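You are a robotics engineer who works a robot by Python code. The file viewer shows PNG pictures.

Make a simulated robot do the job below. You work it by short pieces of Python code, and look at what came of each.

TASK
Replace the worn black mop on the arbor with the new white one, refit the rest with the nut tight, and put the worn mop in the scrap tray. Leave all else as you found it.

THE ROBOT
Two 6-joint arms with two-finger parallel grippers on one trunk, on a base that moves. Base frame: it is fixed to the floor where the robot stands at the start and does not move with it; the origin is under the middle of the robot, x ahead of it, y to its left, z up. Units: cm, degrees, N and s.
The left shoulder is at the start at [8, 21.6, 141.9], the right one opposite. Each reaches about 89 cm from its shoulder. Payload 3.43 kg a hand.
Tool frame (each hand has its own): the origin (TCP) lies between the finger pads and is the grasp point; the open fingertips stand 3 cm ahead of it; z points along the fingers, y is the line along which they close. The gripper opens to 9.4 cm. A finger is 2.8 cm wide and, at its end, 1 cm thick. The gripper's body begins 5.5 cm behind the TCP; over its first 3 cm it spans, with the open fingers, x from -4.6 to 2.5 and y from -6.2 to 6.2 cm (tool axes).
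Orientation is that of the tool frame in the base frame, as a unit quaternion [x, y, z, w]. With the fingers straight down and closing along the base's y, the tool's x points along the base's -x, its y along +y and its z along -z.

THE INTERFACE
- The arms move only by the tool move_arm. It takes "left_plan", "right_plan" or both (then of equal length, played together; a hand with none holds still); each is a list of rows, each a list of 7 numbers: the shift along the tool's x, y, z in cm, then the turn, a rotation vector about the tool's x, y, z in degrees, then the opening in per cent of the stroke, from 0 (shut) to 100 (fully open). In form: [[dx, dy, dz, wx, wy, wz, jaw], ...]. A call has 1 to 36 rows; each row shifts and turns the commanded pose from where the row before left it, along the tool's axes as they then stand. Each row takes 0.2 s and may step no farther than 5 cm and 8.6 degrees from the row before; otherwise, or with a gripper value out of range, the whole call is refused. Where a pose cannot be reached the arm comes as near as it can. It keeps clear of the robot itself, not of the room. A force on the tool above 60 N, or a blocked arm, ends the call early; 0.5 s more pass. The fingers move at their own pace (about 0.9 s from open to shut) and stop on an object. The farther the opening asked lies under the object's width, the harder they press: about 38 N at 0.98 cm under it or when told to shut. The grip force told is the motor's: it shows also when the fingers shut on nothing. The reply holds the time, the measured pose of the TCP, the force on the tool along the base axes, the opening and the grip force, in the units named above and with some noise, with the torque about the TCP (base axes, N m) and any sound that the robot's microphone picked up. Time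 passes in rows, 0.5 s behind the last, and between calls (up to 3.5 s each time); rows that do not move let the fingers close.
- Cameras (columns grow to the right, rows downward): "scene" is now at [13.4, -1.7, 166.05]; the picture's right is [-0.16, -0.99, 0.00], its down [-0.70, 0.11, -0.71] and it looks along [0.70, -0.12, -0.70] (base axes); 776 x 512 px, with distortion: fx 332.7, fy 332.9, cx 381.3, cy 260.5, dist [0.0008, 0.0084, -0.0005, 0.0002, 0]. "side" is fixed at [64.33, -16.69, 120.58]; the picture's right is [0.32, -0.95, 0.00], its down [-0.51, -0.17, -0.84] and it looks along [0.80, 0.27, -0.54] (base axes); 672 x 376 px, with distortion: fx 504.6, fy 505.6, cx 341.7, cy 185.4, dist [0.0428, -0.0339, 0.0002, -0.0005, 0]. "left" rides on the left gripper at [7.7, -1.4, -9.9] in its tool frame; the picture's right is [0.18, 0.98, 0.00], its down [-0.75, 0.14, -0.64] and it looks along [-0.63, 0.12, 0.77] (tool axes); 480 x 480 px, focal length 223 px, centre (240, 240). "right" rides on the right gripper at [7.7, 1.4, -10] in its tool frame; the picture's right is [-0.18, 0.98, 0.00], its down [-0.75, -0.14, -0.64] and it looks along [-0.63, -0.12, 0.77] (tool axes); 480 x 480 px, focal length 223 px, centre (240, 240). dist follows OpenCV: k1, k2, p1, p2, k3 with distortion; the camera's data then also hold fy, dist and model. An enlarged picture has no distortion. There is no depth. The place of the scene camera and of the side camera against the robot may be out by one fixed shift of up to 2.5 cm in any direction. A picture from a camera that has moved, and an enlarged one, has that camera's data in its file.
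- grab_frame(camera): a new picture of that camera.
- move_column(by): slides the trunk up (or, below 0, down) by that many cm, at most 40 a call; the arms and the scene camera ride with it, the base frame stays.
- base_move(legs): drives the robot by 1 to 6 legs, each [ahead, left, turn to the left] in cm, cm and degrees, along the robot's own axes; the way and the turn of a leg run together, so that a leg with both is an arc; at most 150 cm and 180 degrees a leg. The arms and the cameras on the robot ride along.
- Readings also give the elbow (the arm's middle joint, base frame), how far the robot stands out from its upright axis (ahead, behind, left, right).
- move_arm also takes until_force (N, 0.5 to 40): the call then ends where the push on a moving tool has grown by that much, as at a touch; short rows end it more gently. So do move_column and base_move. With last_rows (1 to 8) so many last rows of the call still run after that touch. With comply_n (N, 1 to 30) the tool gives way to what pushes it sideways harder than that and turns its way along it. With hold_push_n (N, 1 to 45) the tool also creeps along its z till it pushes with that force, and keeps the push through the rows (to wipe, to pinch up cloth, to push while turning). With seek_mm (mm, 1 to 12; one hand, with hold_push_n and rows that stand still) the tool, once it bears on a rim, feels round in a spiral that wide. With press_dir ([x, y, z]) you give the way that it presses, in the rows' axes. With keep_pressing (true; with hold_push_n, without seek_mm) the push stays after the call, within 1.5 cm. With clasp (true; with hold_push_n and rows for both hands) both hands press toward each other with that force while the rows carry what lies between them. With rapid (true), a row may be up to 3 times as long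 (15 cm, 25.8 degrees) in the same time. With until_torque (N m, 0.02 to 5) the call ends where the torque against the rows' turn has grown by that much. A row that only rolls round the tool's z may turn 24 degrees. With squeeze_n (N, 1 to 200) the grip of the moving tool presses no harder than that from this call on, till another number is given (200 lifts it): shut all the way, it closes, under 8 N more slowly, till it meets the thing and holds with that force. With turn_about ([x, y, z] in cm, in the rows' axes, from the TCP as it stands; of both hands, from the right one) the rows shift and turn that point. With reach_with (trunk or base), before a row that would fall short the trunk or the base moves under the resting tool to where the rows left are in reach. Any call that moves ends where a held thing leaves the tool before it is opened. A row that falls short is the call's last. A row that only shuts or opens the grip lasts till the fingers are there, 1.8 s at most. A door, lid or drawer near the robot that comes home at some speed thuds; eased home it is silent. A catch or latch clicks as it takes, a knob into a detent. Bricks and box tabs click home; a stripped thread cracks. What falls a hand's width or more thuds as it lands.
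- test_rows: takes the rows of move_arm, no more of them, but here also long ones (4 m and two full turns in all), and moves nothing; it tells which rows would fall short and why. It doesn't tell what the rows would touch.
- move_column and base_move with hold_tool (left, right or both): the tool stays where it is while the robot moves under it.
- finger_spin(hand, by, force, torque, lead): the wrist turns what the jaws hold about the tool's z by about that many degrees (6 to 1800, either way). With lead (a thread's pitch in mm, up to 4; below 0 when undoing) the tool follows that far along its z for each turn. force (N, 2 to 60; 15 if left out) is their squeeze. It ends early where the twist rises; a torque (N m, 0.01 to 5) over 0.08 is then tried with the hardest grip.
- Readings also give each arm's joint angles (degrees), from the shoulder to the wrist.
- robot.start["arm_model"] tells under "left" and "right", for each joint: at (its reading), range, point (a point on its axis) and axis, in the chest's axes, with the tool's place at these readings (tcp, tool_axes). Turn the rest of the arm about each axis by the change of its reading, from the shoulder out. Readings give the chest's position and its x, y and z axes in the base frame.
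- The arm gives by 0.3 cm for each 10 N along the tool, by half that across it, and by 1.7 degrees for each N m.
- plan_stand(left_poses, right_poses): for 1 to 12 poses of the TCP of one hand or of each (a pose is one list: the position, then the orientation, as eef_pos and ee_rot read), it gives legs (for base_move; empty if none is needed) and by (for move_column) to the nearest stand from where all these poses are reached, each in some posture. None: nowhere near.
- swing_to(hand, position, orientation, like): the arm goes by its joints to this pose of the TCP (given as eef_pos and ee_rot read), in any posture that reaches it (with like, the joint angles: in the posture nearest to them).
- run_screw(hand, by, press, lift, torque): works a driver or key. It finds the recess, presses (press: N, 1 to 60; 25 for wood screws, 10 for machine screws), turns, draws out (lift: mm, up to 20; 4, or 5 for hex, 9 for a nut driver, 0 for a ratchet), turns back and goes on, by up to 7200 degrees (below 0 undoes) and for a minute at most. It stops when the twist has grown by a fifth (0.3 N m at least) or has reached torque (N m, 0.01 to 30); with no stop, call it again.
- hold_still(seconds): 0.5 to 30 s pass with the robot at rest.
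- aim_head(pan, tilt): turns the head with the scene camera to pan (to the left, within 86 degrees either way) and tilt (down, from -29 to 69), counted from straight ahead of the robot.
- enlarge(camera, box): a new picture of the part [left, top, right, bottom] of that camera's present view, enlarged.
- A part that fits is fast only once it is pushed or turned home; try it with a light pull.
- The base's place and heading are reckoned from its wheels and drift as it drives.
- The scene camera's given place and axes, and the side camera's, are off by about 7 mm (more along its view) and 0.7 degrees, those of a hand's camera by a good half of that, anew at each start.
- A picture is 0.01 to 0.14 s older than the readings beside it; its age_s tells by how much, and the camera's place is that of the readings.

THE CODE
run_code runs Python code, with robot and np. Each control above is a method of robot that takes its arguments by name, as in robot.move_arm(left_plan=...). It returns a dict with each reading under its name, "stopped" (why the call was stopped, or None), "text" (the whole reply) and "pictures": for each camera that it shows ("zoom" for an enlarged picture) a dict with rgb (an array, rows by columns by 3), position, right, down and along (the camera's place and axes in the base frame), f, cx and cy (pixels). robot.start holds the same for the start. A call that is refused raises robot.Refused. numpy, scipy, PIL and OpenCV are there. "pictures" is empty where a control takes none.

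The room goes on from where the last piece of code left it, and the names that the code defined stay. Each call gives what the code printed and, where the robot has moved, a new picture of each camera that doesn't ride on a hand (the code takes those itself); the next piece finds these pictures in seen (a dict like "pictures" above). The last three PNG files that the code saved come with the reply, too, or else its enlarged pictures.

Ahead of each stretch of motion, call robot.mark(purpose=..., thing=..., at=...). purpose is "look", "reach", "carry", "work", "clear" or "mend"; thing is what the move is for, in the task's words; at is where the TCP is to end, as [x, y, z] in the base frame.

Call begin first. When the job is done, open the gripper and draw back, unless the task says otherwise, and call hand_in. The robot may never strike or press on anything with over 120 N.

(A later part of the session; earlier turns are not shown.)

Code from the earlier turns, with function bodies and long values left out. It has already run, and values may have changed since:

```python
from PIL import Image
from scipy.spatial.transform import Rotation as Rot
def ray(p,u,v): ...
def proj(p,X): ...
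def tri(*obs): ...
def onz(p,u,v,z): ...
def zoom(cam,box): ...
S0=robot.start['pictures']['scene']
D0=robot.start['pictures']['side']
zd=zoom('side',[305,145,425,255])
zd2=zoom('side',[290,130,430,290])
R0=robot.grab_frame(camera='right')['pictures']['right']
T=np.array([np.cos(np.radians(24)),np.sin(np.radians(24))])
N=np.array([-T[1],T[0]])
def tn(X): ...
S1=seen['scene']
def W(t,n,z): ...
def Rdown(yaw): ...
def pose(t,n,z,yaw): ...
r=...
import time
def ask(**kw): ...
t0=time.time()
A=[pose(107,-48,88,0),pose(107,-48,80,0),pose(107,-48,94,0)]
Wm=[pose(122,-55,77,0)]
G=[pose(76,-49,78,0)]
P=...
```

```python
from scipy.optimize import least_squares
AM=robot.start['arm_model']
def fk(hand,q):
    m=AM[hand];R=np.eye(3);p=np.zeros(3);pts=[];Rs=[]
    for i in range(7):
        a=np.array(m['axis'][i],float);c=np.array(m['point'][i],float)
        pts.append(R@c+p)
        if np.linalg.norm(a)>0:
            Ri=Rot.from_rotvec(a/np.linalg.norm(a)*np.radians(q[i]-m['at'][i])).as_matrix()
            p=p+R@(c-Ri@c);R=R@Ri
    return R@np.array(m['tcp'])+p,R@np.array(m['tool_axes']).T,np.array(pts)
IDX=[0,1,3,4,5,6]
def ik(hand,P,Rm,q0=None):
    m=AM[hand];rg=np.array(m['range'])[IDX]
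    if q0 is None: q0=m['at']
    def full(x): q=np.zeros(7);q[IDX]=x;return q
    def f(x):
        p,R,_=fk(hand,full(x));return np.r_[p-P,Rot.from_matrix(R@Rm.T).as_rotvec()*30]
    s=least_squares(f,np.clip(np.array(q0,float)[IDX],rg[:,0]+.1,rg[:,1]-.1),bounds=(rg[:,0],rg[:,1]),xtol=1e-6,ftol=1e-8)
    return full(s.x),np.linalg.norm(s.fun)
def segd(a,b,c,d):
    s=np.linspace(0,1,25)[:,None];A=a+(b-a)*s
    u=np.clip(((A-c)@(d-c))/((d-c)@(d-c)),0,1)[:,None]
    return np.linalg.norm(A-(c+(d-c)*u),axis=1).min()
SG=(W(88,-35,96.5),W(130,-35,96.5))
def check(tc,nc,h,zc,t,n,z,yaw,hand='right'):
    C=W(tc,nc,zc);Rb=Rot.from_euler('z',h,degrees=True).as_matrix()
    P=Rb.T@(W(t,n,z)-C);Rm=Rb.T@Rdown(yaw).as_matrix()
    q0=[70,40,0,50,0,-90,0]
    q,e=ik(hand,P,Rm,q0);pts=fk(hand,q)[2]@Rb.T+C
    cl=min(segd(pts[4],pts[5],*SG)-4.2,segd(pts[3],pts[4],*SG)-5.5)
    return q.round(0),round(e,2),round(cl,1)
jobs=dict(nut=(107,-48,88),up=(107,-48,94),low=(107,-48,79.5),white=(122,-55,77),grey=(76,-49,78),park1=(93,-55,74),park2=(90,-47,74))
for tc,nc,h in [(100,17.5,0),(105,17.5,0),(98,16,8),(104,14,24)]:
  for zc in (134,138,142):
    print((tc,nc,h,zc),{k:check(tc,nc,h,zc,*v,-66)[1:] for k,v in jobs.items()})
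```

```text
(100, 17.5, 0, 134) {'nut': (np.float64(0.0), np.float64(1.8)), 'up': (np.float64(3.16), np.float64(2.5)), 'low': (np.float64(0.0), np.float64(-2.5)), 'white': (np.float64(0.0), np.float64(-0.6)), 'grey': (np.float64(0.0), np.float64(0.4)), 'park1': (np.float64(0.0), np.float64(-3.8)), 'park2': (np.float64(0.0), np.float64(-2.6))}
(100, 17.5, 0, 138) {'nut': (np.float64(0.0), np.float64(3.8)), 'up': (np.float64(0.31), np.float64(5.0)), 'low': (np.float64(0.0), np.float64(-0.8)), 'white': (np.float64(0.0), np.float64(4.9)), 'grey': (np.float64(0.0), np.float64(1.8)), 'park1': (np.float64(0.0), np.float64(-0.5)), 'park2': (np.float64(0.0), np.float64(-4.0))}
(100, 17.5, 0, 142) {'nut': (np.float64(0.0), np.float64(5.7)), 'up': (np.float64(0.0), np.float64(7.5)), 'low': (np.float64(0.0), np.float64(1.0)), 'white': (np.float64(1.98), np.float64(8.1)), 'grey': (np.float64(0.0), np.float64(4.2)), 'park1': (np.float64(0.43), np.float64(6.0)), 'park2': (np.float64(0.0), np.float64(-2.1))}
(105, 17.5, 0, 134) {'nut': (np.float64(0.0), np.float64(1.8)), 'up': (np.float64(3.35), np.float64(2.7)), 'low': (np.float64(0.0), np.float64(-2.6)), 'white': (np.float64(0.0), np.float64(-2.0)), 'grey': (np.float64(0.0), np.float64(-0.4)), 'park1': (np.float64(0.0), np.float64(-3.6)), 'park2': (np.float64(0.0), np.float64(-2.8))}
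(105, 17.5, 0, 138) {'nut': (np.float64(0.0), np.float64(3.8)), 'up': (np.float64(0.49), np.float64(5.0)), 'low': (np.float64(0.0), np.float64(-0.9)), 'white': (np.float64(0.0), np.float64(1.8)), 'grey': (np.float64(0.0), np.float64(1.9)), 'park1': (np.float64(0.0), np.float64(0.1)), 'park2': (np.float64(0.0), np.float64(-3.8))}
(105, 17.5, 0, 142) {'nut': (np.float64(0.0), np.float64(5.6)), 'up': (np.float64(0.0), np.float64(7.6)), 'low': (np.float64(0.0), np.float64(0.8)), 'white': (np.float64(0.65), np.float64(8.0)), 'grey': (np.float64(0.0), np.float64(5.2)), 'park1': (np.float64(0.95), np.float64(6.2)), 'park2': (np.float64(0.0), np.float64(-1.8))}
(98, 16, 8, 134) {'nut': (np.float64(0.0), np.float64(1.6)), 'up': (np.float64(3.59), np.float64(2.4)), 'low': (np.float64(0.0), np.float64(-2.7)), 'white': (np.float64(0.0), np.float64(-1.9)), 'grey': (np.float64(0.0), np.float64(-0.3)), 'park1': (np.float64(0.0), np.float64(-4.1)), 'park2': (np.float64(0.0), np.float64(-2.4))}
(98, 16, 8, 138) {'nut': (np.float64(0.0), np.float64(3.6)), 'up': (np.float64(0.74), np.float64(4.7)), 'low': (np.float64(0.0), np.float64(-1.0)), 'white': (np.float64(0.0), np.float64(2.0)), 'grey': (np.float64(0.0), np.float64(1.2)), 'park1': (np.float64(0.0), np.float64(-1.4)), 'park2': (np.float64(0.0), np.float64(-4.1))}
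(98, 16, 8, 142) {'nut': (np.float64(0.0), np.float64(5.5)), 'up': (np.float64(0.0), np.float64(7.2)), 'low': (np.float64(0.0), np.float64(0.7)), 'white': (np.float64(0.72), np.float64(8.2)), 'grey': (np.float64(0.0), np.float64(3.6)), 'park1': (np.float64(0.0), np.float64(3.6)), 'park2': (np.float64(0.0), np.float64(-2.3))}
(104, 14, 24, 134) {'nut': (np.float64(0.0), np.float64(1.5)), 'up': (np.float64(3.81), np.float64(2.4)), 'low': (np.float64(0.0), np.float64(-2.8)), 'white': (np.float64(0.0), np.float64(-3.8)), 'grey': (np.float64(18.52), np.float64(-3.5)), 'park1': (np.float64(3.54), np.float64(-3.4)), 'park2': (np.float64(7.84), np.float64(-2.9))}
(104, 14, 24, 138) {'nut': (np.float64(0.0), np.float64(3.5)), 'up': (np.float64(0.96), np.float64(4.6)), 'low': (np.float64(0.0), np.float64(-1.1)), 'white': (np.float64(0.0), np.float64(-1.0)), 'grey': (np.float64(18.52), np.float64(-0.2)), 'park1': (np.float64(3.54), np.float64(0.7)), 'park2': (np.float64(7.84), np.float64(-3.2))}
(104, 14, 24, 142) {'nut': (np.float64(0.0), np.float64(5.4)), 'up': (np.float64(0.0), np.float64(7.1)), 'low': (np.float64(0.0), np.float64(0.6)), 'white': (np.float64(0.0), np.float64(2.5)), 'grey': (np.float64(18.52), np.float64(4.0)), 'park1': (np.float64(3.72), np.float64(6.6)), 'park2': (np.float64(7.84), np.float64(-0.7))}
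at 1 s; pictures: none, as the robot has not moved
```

```python
robot.mark(purpose='reach',thing='nut on the arbor',at=[125.2,28.3,99.5])
r=robot.move_column(by=5.5); print(r['stopped'],r['right_eef_pos'],r['chest position'])
r=robot.base_move(legs=[[29,34,0],[48,19,0]]); print(r['text'])
r=robot.aim_head(pan=-55,tilt=45); print(r['head pan, tilt'])
```

```text
None [48.16, -24.59, 99.51] [0.03, 0.07, 147.39]
time: 10.5
left_eef_pos: [127.04, 68.08, 100.92]
left_ee_rot: [0.003, 1.0, 0.0, 0.0]
left_force: [-0.5, 0.1, 0.1]
left_ft_torque: [0.01, -0.02, 0.01]
left_finger_gap: 9.4
left_gripper_force: 0.0
left_joint angles: [-5.7, 12.8, 0.0, 99.3, 0.0, -112.1, 5.7]
left_elbow: [96.36, 71.36, 112.97]
right_eef_pos: [124.61, 26.07, 99.42]
right_ee_rot: [0.003, 1.0, 0.0, 0.001]
right_force: [-0.6, 0.3, -0.1]
right_ft_torque: [0.01, 0.01, -0.06]
right_finger_gap: 9.4
right_gripper_force: 0.0
right_joint angles: [4.3, 9.0, 0.0, 101.9, 0.0, -110.9, -4.3]
right_elbow: [93.94, 28.52, 112.21]
trunk travel left (down, up): [-80.5, 3.5]
robot x, y, heading: [77.07, 50.96, -0.3]
stands out: [54.8, 39.2, 32.3, 31.6]
chest position: [76.73, 50.87, 147.26]
chest axes: [[1.0, -0.0063, 0.0007], [0.0063, 1.0, 0.0003], [-0.0007, -0.0003, 1.0]]
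head pan, tilt: [-9.0, 68.8]
[-55.0, 45.0]
at 12 s; pictures: scene, side
```

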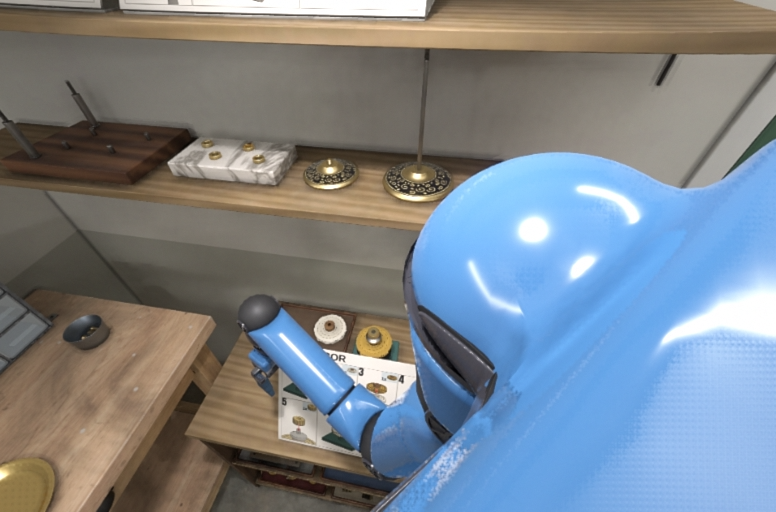

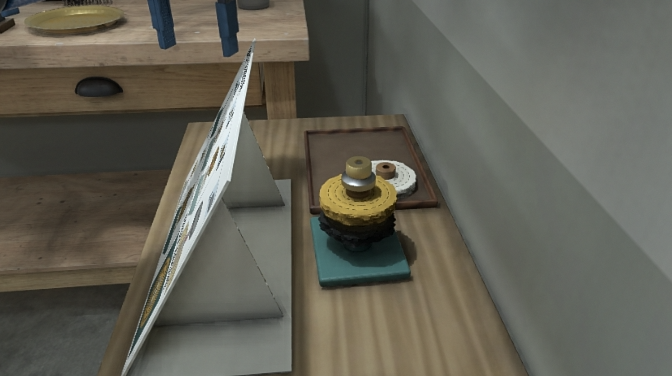

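```python
S2=seen['scene'];D2=seen['side']
for p in (S2,D2): print({k:v for k,v in p.items() if k!='rgb'})
R2=robot.grab_frame(camera='right')['pictures']['right'];print({k:v for k,v in R2.items() if k!='rgb'})
L2=robot.grab_frame(camera='left')['pictures']['left']
Image.fromarray(np.hstack([L2['rgb'],R2['rgb']])).resize((1920,960),Image.LANCZOS).save('h.png')
zs3=zoom('scene',[270,290,420,390]);zd3=zoom('side',[140,0,280,80])
Image.fromarray(zs3['rgb']).save('a.png');Image.fromarray(zd3['rgb']).save('b.png')
```

```text
{'position': array([ 85.79,  42.35, 171.52]), 'right': array([-8.224e-01, -5.689e-01,  2.000e-04]), 'down': array([-0.4025,  0.5816, -0.7069]), 'along': array([ 0.4021, -0.5814, -0.7073]), 'f': 332.7, 'cx': 381.3, 'cy': 260.5, 'fy': 332.9, 'dist': array([ 0.0008,  0.0084, -0.0005,  0.0002,  0.    ]), 'model': 'radial', 'age_s': 0.095}
{'position': array([ 64.33, -16.69, 120.58]), 'right': array([ 0.3195, -0.9476,  0.    ]), 'down': array([-0.5149, -0.1736, -0.8395]), 'along': array([ 0.7955,  0.2682, -0.5434]), 'f': 504.6, 'cx': 341.7, 'cy': 185.4, 'fy': 505.6, 'dist': array([ 0.0428, -0.0339,  0.0002, -0.0005,  0.    ]), 'model': 'radial', 'age_s': 0.085}
{'position': array([117.2 ,  27.45, 109.41]), 'right': array([ 1.900e-01,  9.818e-01, -6.000e-04]), 'down': array([ 0.7526, -0.1452,  0.6423]), 'along': array([ 0.6305, -0.1225, -0.7665]), 'f': 223.4, 'cx': 240.0, 'cy': 240.0, 'age_s': 0.073}
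at 12 s; pictures: h.png, a.png, b.png
```

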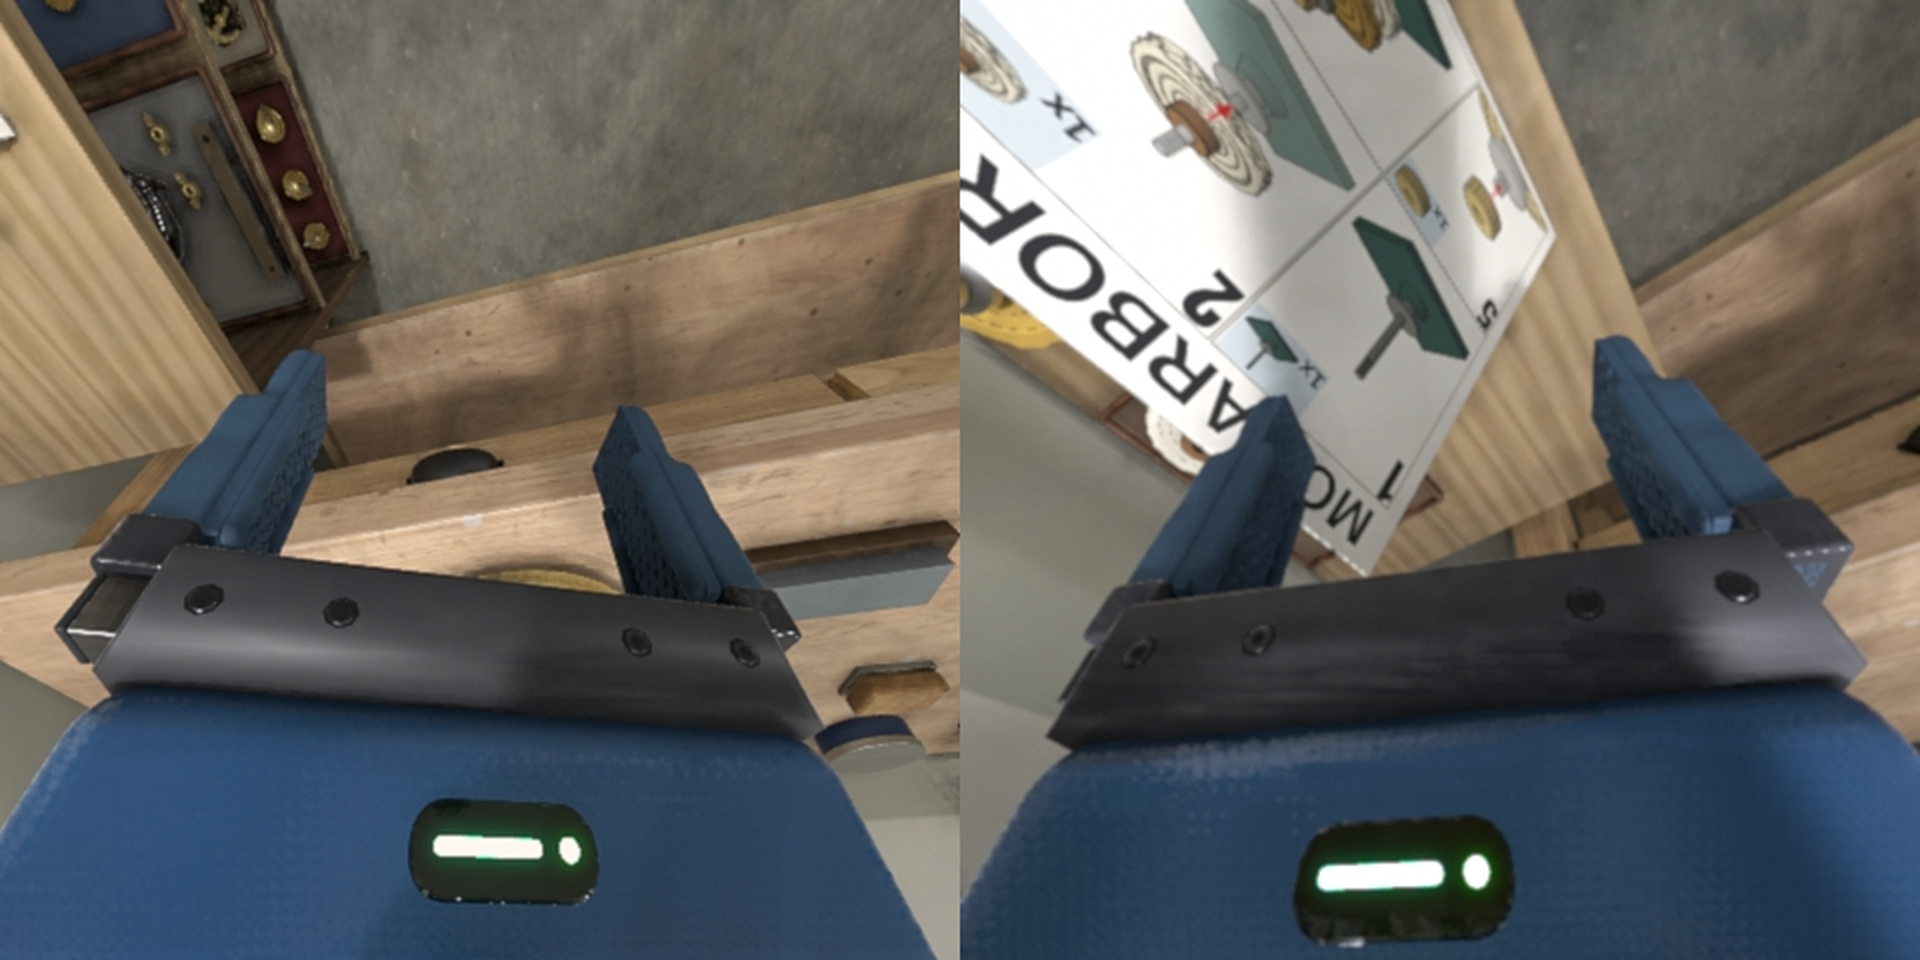

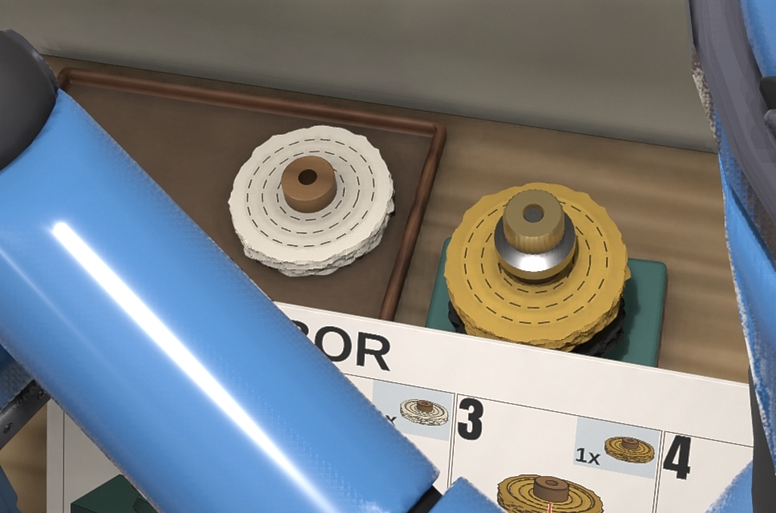

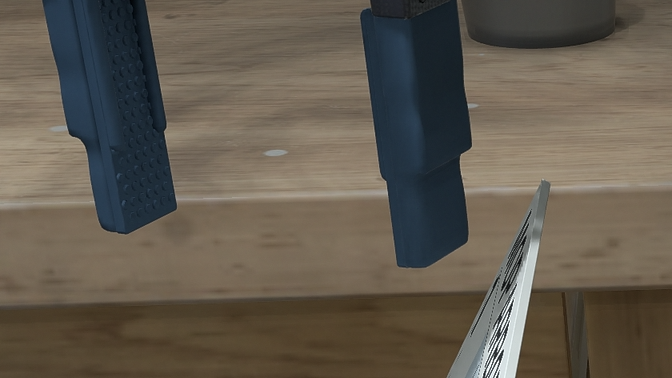

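```python
def st():
    return robot.grab_frame(camera='right')
r=st();print(r.keys())
P0=np.array([124.61,26.07,99.42]);Rm0=Rot.from_quat([0.003,1,0,0.001]).as_matrix()
for x,y,uv in [(1.4,4.7,(126,234)),(-1.4,4.7,(176,209)),(1.4,-4.7,(398,266)),(1.4,-5.7,(425,267)),(-1.4,-5.7,(468,241))]:
    X=P0+Rm0@[x,y,3];o,d=ray(zd3,*uv);v=X-o
    print(proj(zd3,X).round(0),uv,'offset',(v-d*(v@d)).round(2))
print('nut',tri((zs3,533,213),(zd,314,58)),'white',tri((zs3,307,177),(zd,407,74)))
print('tray corner',tri((zs3,441,127),(zd2,518,168)))
print('base corner',tri((zs3,665,262),(zd2,454,337)))
print('sign far top',tri((R2,(1364-960)/2,288),(zd3,545,181)),'sign far bottom',onz(R2,(1556-960)/2,118,71))
print('cab far corner',tri((S2,187,432),(D0,188,122)))
print('shelf front edge far',tri((S2,0,183),(S0,210,28)))
print('brass',tri((S2,418,178),(S0,348,78)),tri((S2,330,165),(S0,319,61)))
print('bench corner',tri((S2,214,316),(S0,240,120)))
for z in (130,132,134): print(z,tn(onz(S2,400,229,z)),tn(onz(S0,394,162,z)))
```

```text
dict_keys(['stopped', 'text', 'taken', 'pictures'])
[[ 95. 271.]] (126, 234) offset [-0.89  0.68 -0.93]
[[150. 243.]] (176, 209) offset [-0.79  0.61 -0.89]
[[367. 305.]] (398, 266) offset [-0.82  0.7  -0.99]
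[[397. 309.]] (425, 267) offset [-0.8   0.62 -1.07]
[[444. 279.]] (468, 241) offset [-0.69  0.55 -1.  ]
nut (array([118.51,  -0.83,  87.75]), [0.12, 0.12]) white (array([136.66,  -0.3 ,  76.72]), [0.13, 0.13])
tray corner (array([133.16,  -9.9 ,  74.03]), [0.15, 0.15])
base corner (array([114.45,  -9.41,  74.7 ]), [0.13, 0.13])
sign far top (array([132.93,  20.72,  96.95]), [0.46, 0.46]) sign far bottom [126.44  34.73  71.  ]
cab far corner (array([148.3 ,  46.87,  72.28]), [0.03, 0.03])
shelf front edge far (array([171.93,  37.64, 139.  ]), [0.62, 0.62])
brass (array([112.42,  -8.72, 137.3 ]), [0.23, 0.23]) (array([128.67,  -1.6 , 137.9 ]), [0.03, 0.03])
bench corner (array([134.66,  28.55, 118.86]), [1.29, 1.29])
130 [101.3 -46.2 130. ] [ 65.9 -46.1 130. ]
132 [101.  -43.8 132. ] [ 62.9 -43.9 132. ]
134 [100.8 -41.4 134. ] [ 59.9 -41.8 134. ]
at 12 s; pictures: none, as the robot has not moved
```

```python
SH=np.array([-0.8,0.65,-0.95])
def fix(p,s=None):
    q=dict(p);q['position']=np.array(p['position'])+(SH if s is None else s);return q
print('sign far top',tri((R2,(1364-960)/2,288),(fix(zd3),545,181)))
print('sign near top',onz(fix(D0),230,181,96.2),tn(onz(fix(D0),230,181,96.2)))
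state={}
def upd(r):
    for k,v in r.items():
        if k not in('pictures',): state[k]=v
    return r
upd(robot.start);state.update({'right_eef_pos':[124.61,26.07,99.42],'right_ee_rot':[0.003,1,0,0.001],'right_finger_gap':9.4,'chest position':[76.73,50.87,147.26],'robot x, y, heading':[77.07,50.96,-0.3]})
def cur(): return np.array(state['right_eef_pos'],float),Rot.from_quat(state['right_ee_rot'])
def yawof(R): x=R.as_matrix()[:,0];return np.degrees(np.arctan2(-x[1],-x[0]))
from scipy.spatial.transform import Slerp
def rows_from(poses,start=None):
    p,R=start or cur();out=[]
    for P,Rn,j in poses:
        out.append([*R.inv().apply(np.array(P)-p),*np.degrees((R.inv()*Rn).as_rotvec()),float(j)]);p=np.array(P,float);R=Rn
    return [[round(float(v),4) for v in o] for o in out]
def path(wps,yaw,jaw,jaw0=None,step=2.5,rnd=2.0,start=None,n=None):
    """smooth path through corner points; the turn and the jaw change run along"""
    p0,R0=start or cur();pts=[p0]+[np.array(w,float) for w in wps];dense=[pts[0]]
    for i in range(1,len(pts)-1):
        a,b,c=pts[i-1:i+2];r1=min(rnd,np.linalg.norm(b-a)/2);r2=min(rnd,np.linalg.norm(c-b)/2)
        A=b+(a-b)/np.linalg.norm(a-b)*r1;C=b+(c-b)/np.linalg.norm(c-b)*r2
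        dense+=[(1-s)**2*A+2*s*(1-s)*b+s*s*C for s in np.linspace(0,1,12)]
    dense.append(pts[-1]);dense=np.array(dense);s=np.r_[0,np.cumsum(np.linalg.norm(np.diff(dense,axis=0),axis=1)+1e-9)]
    R1=Rdown(yaw) if np.isscalar(yaw) else yaw;ang=np.degrees((R0.inv()*R1).magnitude())
    n=n or int(min(36,max(2,np.ceil(s[-1]/step*1.25),np.ceil(ang/6*1.25))))
    u=np.arange(1,n+1)/n;e=0.45*u+0.55*(3*u*u-2*u**3)
    sl=Slerp([0,1],Rot.concatenate([R0,R1]));j0=jaw if jaw0 is None else jaw0
    return [(np.array([np.interp(k*s[-1],s,dense[:,i]) for i in range(3)]),sl(min(k,1.)),j0+(jaw-j0)*min(1,k*1.5)) for k in e]
SG=(W(88,-34.6,96.3),W(130,-34.6,96.3))
def audit(poses,zc=None):
    C=np.array(state['chest position'],float)
    if zc: C[2]=zc
    Rb=Rot.from_euler('z',state['robot x, y, heading'][2],degrees=True).as_matrix();q=[40,30,0,70,0,-100,-50]
    for P,Rn,j in poses:
        q,e=ik('right',Rb.T@(P-C),Rb.T@Rn.as_matrix(),q);pts=fk('right',q)[2]@Rb.T+C
        cl=min(segd(pts[4],pts[5],*SG)-4.2,segd(pts[3],pts[4],*SG)-5.5)
        print(np.round(P,1),tn(P)[:2],q.round(0),'err %.2f forearm-sign %.1f'%(e,cl))
ps=path([[124.4,25.6,102.3],[118.5,3,102.3],[117.7,-0.2,97.5]],16,58,jaw0=100)
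audit(ps);print(robot.test_rows(right_plan=rows_from(ps))['text'])
```

```text
sign far top (array([132.42,  21.07,  96.55]), [0.23, 0.23])
sign near top [95.41  4.89 96.2 ] [ 89.2 -34.3  96.2]
[124.5  25.9 100.5] [124.3 -27. ] [   5.    9.    0.  104.    0. -113.   -5.] err 0.00 forearm-sign 18.2
[124.4  25.4 101.8] [123.9 -27.4] [   5.    9.    0.  106.    0. -115.   -7.] err 0.00 forearm-sign 18.3
[123.9  23.8 102.3] [122.9 -28.6] [   8.    9.    0.  107.    0. -115.  -10.] err 0.44 forearm-sign 17.9
[123.4  21.9 102.3] [121.7 -30.2] [  10.    9.    0.  107.    0. -115.  -14.] err 0.48 forearm-sign 17.4
[122.9  19.8 102.3] [120.3 -31.9] [  14.    9.    0.  107.    0. -115.  -18.] err 0.50 forearm-sign 16.8
[122.3  17.6 102.3] [118.9 -33.7] [  17.    9.    0.  107.    0. -115.  -23.] err 0.49 forearm-sign 16.2
[121.7  15.2 102.3] [117.3 -35.6] [  20.    9.    0.  107.    0. -115.  -27.] err 0.46 forearm-sign 15.6
[121.1  12.8 102.3] [115.8 -37.5] [  24.   10.    0.  106.    0. -115.  -32.] err 0.40 forearm-sign 15.0
[120.4  10.4 102.3] [114.2 -39.5] [  27.   10.    0.  105.    0. -115.  -37.] err 0.30 forearm-sign 14.5
[119.8   8.  102.3] [112.7 -41.4] [  31.   11.    0.  104.    0. -115.  -41.] err 0.17 forearm-sign 14.0
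[119.2   5.8 102.3] [111.3 -43.2] [  34.   13.    0.  102.    0. -115.  -46.] err 0.01 forearm-sign 13.6
[118.7   3.7 102.1] [109.9 -44.9] [  37.   14.    0.  101.    0. -114.  -50.] err 0.00 forearm-sign 13.2
[118.3   2.1 101. ] [108.9 -46.2] [  39.   14.    0.   98.    0. -112.  -53.] err 0.00 forearm-sign 12.7
[118.    1.2  99.6] [108.3 -46.9] [  40.   14.    0.   95.    0. -109.  -55.] err 0.00 forearm-sign 12.2
[117.8   0.4  98.4] [107.8 -47.6] [  41.   14.    0.   93.    0. -107.  -56.] err 0.00 forearm-sign 11.7
[117.7  -0.2  97.5] [107.4 -48.1] [  41.   15.    0.   91.   -0. -105.  -58.] err 0.00 forearm-sign 11.4
right hand would fall short: row 3 (row 3: joint 5 at its end (1 is at the shoulder); short by 0.9 cm and 1.0 degrees; another posture of the arm reaches the last pose; with reach_with the robot looks for a place from which the rows are in reach)
at 12 s; pictures: scene, side
```

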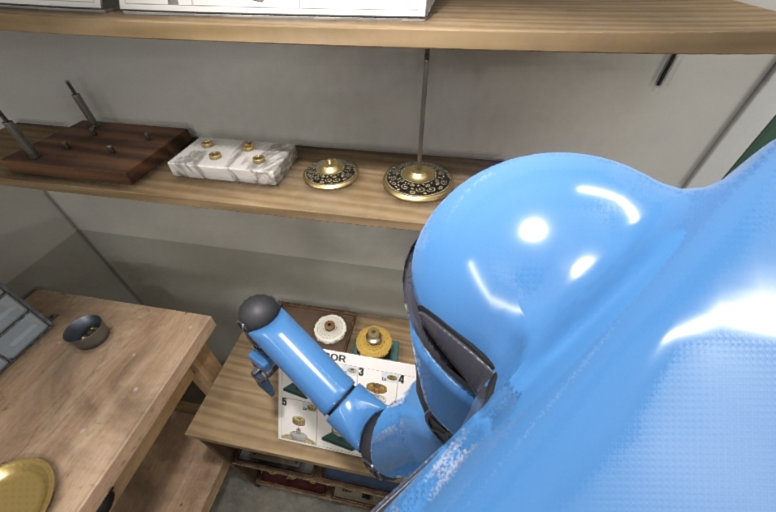

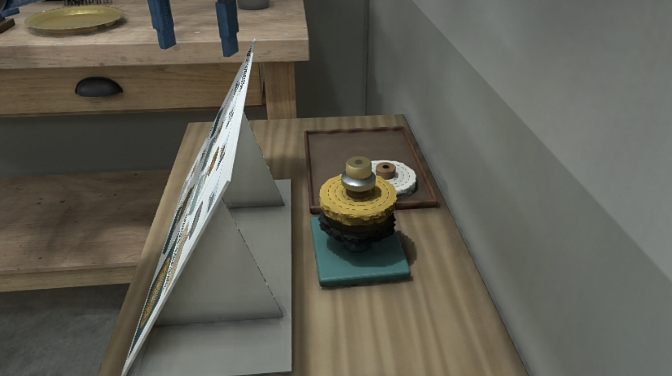

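```python
SHO=np.array([84.6,29.3])
def lean(ps,amt):
    out=[]
    for (P,R,j),a in zip(ps,amt):
        d=P[:2]-SHO;d/=np.linalg.norm(d);ax=np.array([d[1],-d[0],0])
        out.append((P,Rot.from_rotvec(ax*np.radians(a))*R,j))
    return out
ps=path([[124.6,26.2,102.5],[118.6,3.5,102.5],[117.7,-0.2,97.0]],16,58,jaw0=100)
n=len(ps);amt=7*np.minimum(1,np.minimum(np.arange(1,n+1)/3,(n-1-np.arange(n))/5))
ps=lean(ps,amt)
tt=robot.test_rows(right_plan=rows_from(ps))['text'];print(tt)
def go(ps,show=True,start=None,**kw):
    r=upd(robot.move_arm(right_plan=rows_from(ps,start),**kw))
    if show: brief(r)
    return r
def brief(r):
    print('stopped:',r['stopped'],'| pos',r['right_eef_pos'],'yaw %.1f'%yawof(Rot.from_quat(r['right_ee_rot'])),'z-axis',Rot.from_quat(r['right_ee_rot']).as_matrix()[:,2].round(3),'F',r['right_force'],'Tq',r['right_ft_torque'],'gap',r['right_finger_gap'],'grip',r['right_gripper_force'],'chest',r['chest position'])
    for l in r['text'].split('\n'):
        if not l.startswith(('left_','right_e','right_force:','right_f','right_g','time','trunk','robot x','stands','chest','head')): print('  >',l)
if 'short' not in tt:
    robot.mark(purpose='reach',thing='nut on the arbor',at=[117.7,-0.2,97.0])
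    r=go(ps)
    H1=robot.grab_frame(camera='right')['pictures']['right']
    Image.fromarray(H1['rgb']).resize((960,960),Image.LANCZOS).save('h.png')
```

```text
every row is in reach
stopped: None | pos [117.96, -0.27, 97.03] yaw 15.9 z-axis [-0.002  0.002 -1.   ] F [-0.6, -0.4, -0.2] Tq [-0.02, 0.01, 0.05] gap 5.41 grip 0.0 chest [76.78, 50.92, 147.33]
  > right_joint angles: [41.4, 15.1, 0.0, 89.1, 0.0, -104.3, -57.6]
  > right joints allow a turn about the tool's z of: [230.0, -110.0]
at 16 s; pictures: scene, side, h.png
```

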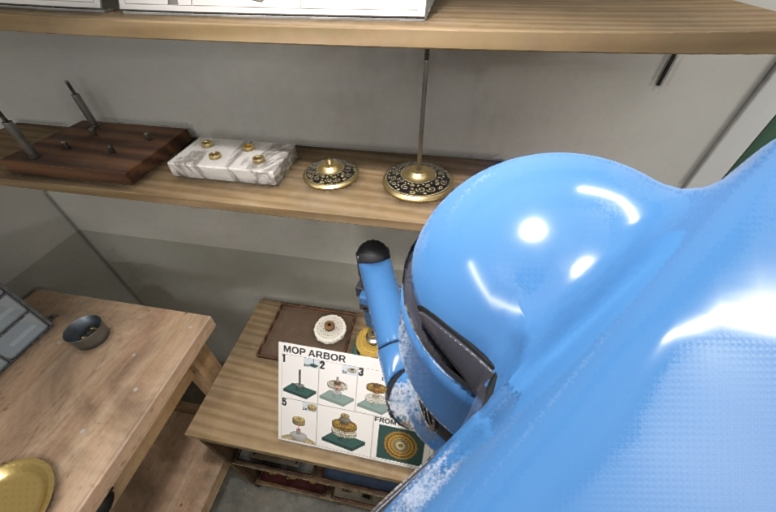

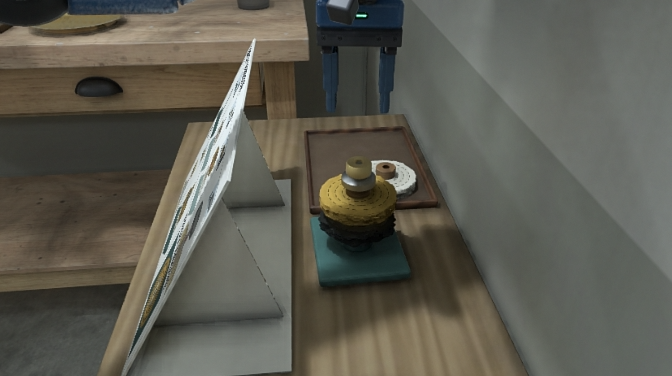

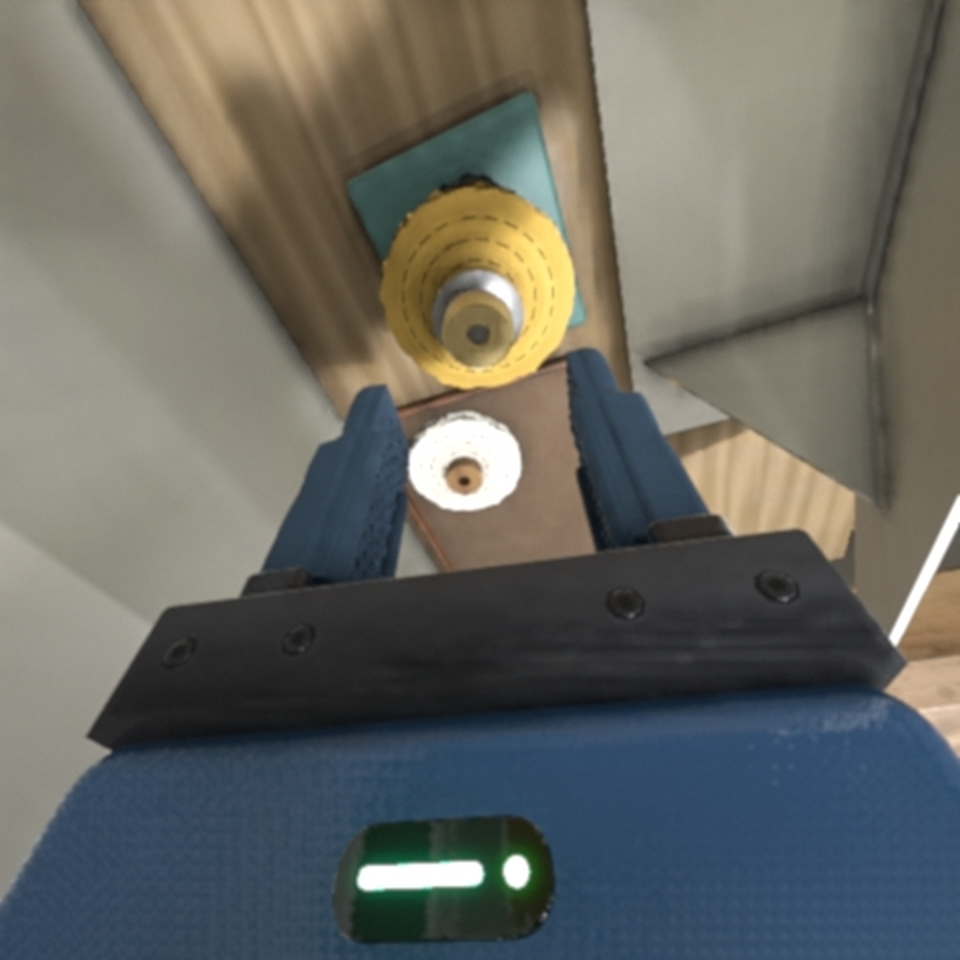

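```python
def save(p,name,sc=1):
    im=Image.fromarray(p['rgb'])
    if sc!=1: im=im.resize((int(im.width*sc),int(im.height*sc)),Image.LANCZOS)
    im.save(name)
P1,R1=cur()
h1n=zoom('right',[200,120,280,200]);h1f=zoom('right',[165,150,325,310]);d1=zoom('side',[305,60,417,123])
h1w=zoom('right',[192,192,272,272])
save(h1n,'a.png',2);save(h1f,'b.png',2);save(d1,'c.png',2)
print(h1n['f'],h1f['f'],d1['f'],h1n['rgb'].shape)
print('cam in tool',R1.inv().apply(H1['position']-P1))
```

```text
1340.1 670.1 3031.6 (480, 480, 3)
cam in tool [ 7.6819152   1.18295815 -9.9942678 ]
at 16 s; pictures: a.png, b.png, c.png
```

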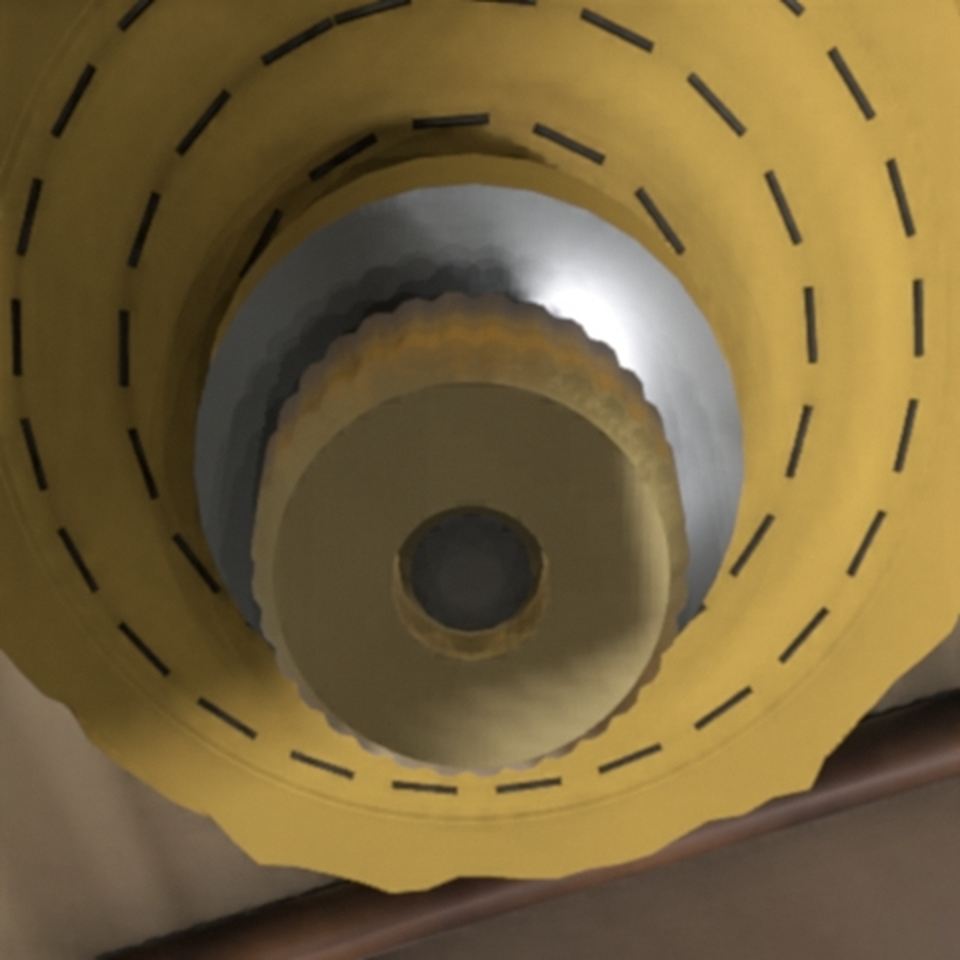

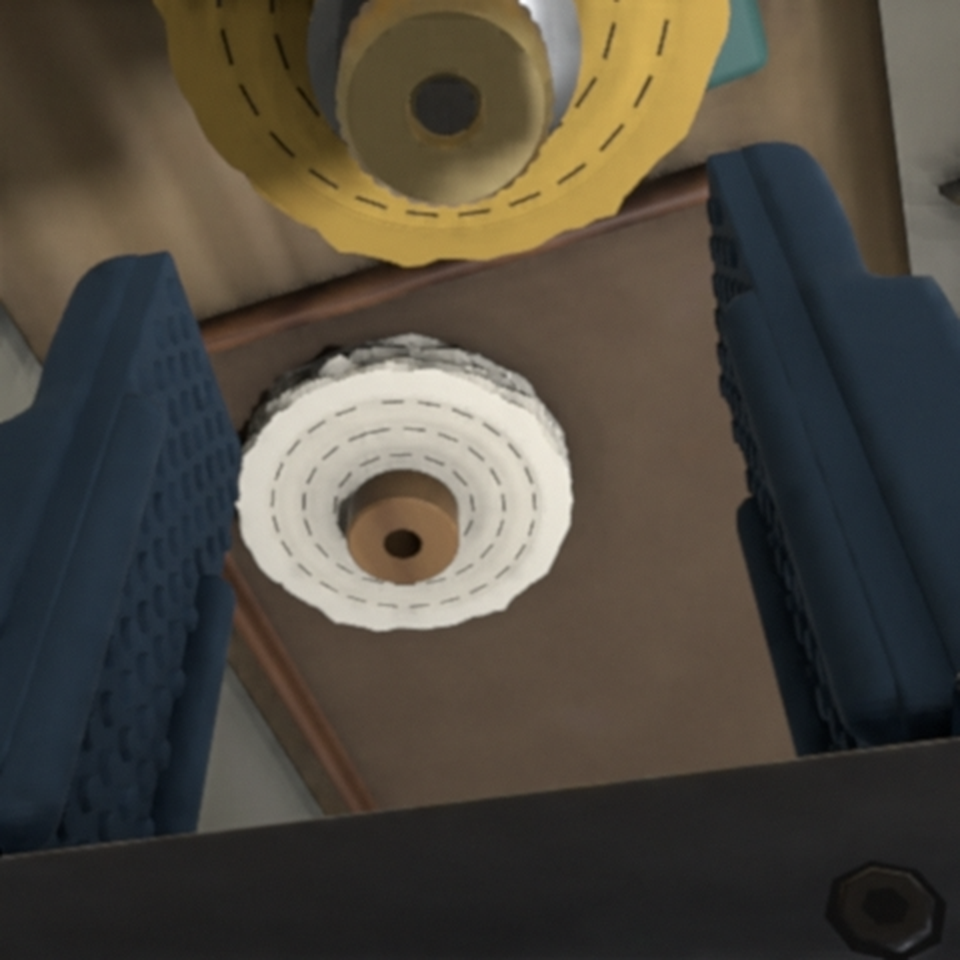

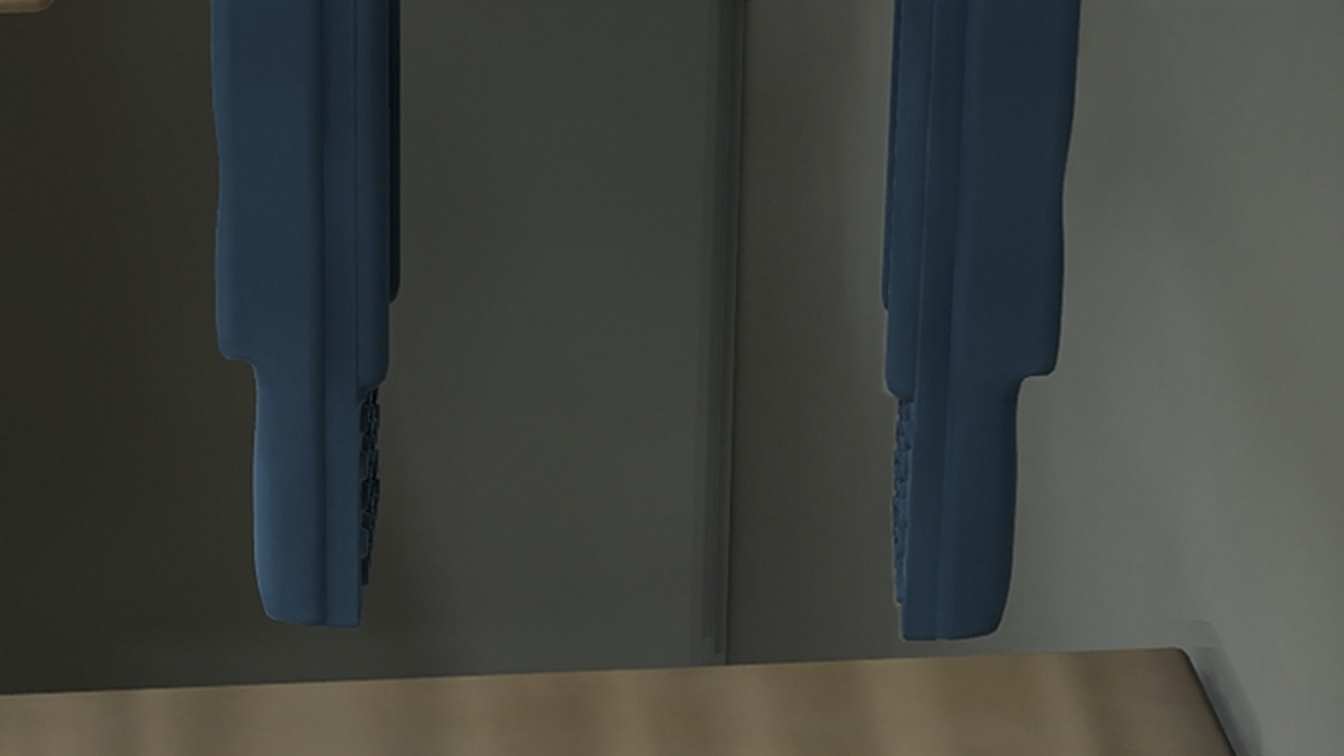

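```python
for i in range(3):
    r=robot.grab_frame(camera='right');p=r['pictures']['right'];print(p['position'],p['along'],p['right'],r['text'],r['taken'])
print(h1n['position'],H1['position'])
def camR(p): return np.array([p['right'],p['down'],p['along']]).T
for p,q,P in [(R0,[0,1,0,0],[48.23,-24.69,93.99]),(R2,[0.003,1,0,0.001],[124.61,26.07,99.42]),(H1,state['right_ee_rot'],state['right_eef_pos'])]:
    Rt=Rot.from_quat(q);print(Rt.inv().apply(p['position']-np.array(P)).round(2),(Rt.as_matrix().T@camR(p)).T.round(4).tolist())
# pose from joint angles
C=np.array(state['chest position']);Ax=np.array(state['chest axes']);print(Ax,state['robot x, y, heading'])
p,R,_=fk('right',state['right_joint angles']);print(C+Ax.T@p,C+Ax@p,state['right_eef_pos'])
```

```text
[110.27  -1.25 107.04] [ 0.6392  0.06   -0.7667] [-0.0899  0.9959  0.0029] taken 
[110.27  -1.25 107.04] [ 0.6392  0.06   -0.7667] [-0.0899  0.9959  0.0029] taken 
[110.27  -1.25 107.04] [ 0.6392  0.06   -0.7667] [-0.0899  0.9959  0.0029] taken 
[110.27  -1.25 107.04] [110.27  -1.25 107.04]
[ 7.62  1.42 -9.83] [[-0.1838, 0.983, -0.0011], [-0.7543, -0.1417, -0.641], [-0.6303, -0.117, 0.7675]]
[  7.4    1.34 -10.  ] [[-0.1841, 0.9829, 0.001], [-0.7547, -0.1407, -0.6408], [-0.6297, -0.1187, 0.7678]]
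[ 7.68  1.18 -9.99] [[-0.1859, 0.9825, -0.001], [-0.7519, -0.1429, -0.6436], [-0.6325, -0.1188, 0.7654]]
[[ 1.0e+00 -6.3e-03 -2.0e-04]
 [ 6.3e-03  1.0e+00  0.0e+00]
 [ 2.0e-04  0.0e+00  1.0e+00]] [77.08, 50.95, -0.3]
[117.93301232  -0.44378993  97.01714537] [1.18597025e+02 7.89213052e-02 9.70337394e+01] [117.96, -0.27, 97.03]
at 16 s; pictures: none, as the robot has not moved
```

```python
RC=Rot.from_matrix(np.array([[-0.184,0.983,0],[-0.754,-0.1415,-0.641],[-0.630,-0.118,0.7675]]).T).as_matrix()
def toolcam(p,c,Rc=None):
    Rc=RC if Rc is None else Rc
    return dict(position=np.array(c),right=Rc[:,0],down=Rc[:,1],along=Rc[:,2],f=p['f'],cx=p['cx'],cy=p['cy'])
print(h1f['along'],H1['along'],h1f['cx'],h1f['cy'])
def res(x):
    c=x[:3];w=1.25;o=[]
    o+=list(proj(toolcam(h1f,c),[w,-2.705,3])[0]-np.array([168,253])/2)
    o+=list(proj(toolcam(h1f,c),[w,2.705,3])[0]-np.array([708,158])/2)
    o+=list(proj(toolcam(R2,c),[w,-4.7,3])[0]-[161.5,197.5])
    o+=list(proj(toolcam(R2,c),[w,4.7,3])[0]-[317.5,171.5])
    return o
s=least_squares(res,[7.7,1.4,-10]);print(s.x,s.fun.round(1));CT=s.x
print('far corners would be',proj(toolcam(h1f,CT),[[-1.25,-2.705,3],[-1.25,2.705,3]])*2)
# side camera in the tool frame
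def intool(p,P,R):
    q=dict(p);q['position']=R.inv().apply(np.array(p['position'])-P)
    for k in('right','down','along'): q[k]=R.inv().apply(p[k])
    return q
def res2(sh):
    q=intool(fix(d1,sh),P1,R1)
    return list(proj(q,[1.25,2.705,3])[0]-np.array([359,627])/2)+list(proj(q,[1.25,-2.705,3])[0]-np.array([902,640])/2)+list((sh-SH)*1.0)
s2=least_squares(res2,SH);print(s2.x,s2.fun.round(1))
dn=zoom('side',[305,145,417,208]);save(dn,'c.png',2)
for c in (CT,[7.7,1.4,-10]):
    X,e=tri((toolcam(h1n,c),472/2,582/2),(intool(fix(zd,s2.x),P1,R1),314,58));print('nut top in tool',X,e,P1+R1.apply(X))
```

```text
[ 0.6392  0.06   -0.7667] [ 0.6392  0.06   -0.7667] 225.0 270.0
[ 7.05846939  1.27689168 -9.23072521] [-0.1 -0.1 -0.4  0.5  0.4  0.   0.8 -1.2]
far corners would be [[238.21645352 450.24747076]
 [721.92165561 375.3625152 ]]
[-0.6916647   0.17140849 -0.98422992] [-0.   0.2  0.  -0.2  0.1 -0.5 -0. ]
nut top in tool [-1.04 -0.28 11.08] [0.02, 0.02] [119.01190673  -0.23601466  85.94763846]
nut top in tool [-0.62 -0.24 10.84] [0.02, 0.02] [118.59752124  -0.3128086   86.18844411]
at 16 s; pictures: c.png
```

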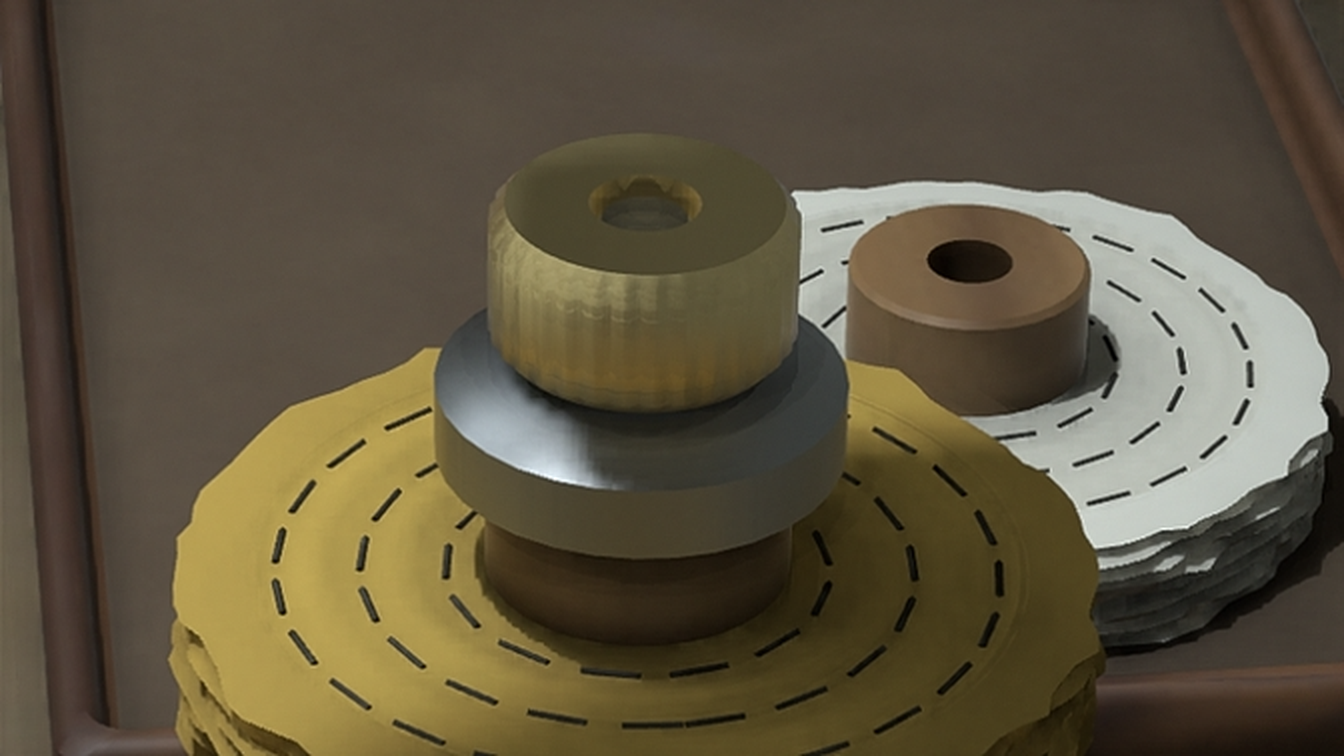

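```python
SH=s2.x.copy()
tgt=P1+R1.apply([-0.98,-0.27,9.45]);print(tgt)
robot.mark(purpose='reach',thing='nut on the arbor',at=list(tgt.round(2)))
ps=path([[tgt[0],tgt[1],93.0],tgt],16,58,step=1.6)
r=go(ps)
P2,R2t=cur()
h2=zoom('right',[160,130,320,290]);d2=zoom('side',[305,135,417,198]);print(h2['position'])
save(h2,'a.png',2);save(d2,'c.png',2)
```

```text
[118.95513979  -0.24558431  87.57775684]
stopped: None | pos [118.87, -0.23, 87.47] yaw 15.9 z-axis [-0.002  0.002 -1.   ] F [0.0, 0.0, -0.4] Tq [-0.02, -0.01, 0.02] gap 5.41 grip 0.0 chest [76.79, 50.91, 147.33]
  > right_joint angles: [40.5, 16.5, 0.0, 70.0, 0.0, -86.6, -56.7]
  > right joints allow a turn about the tool's z of: [230.0, -110.0]
[111.19  -1.11  97.44]
at 18 s; pictures: scene, side, a.png, c.png
```

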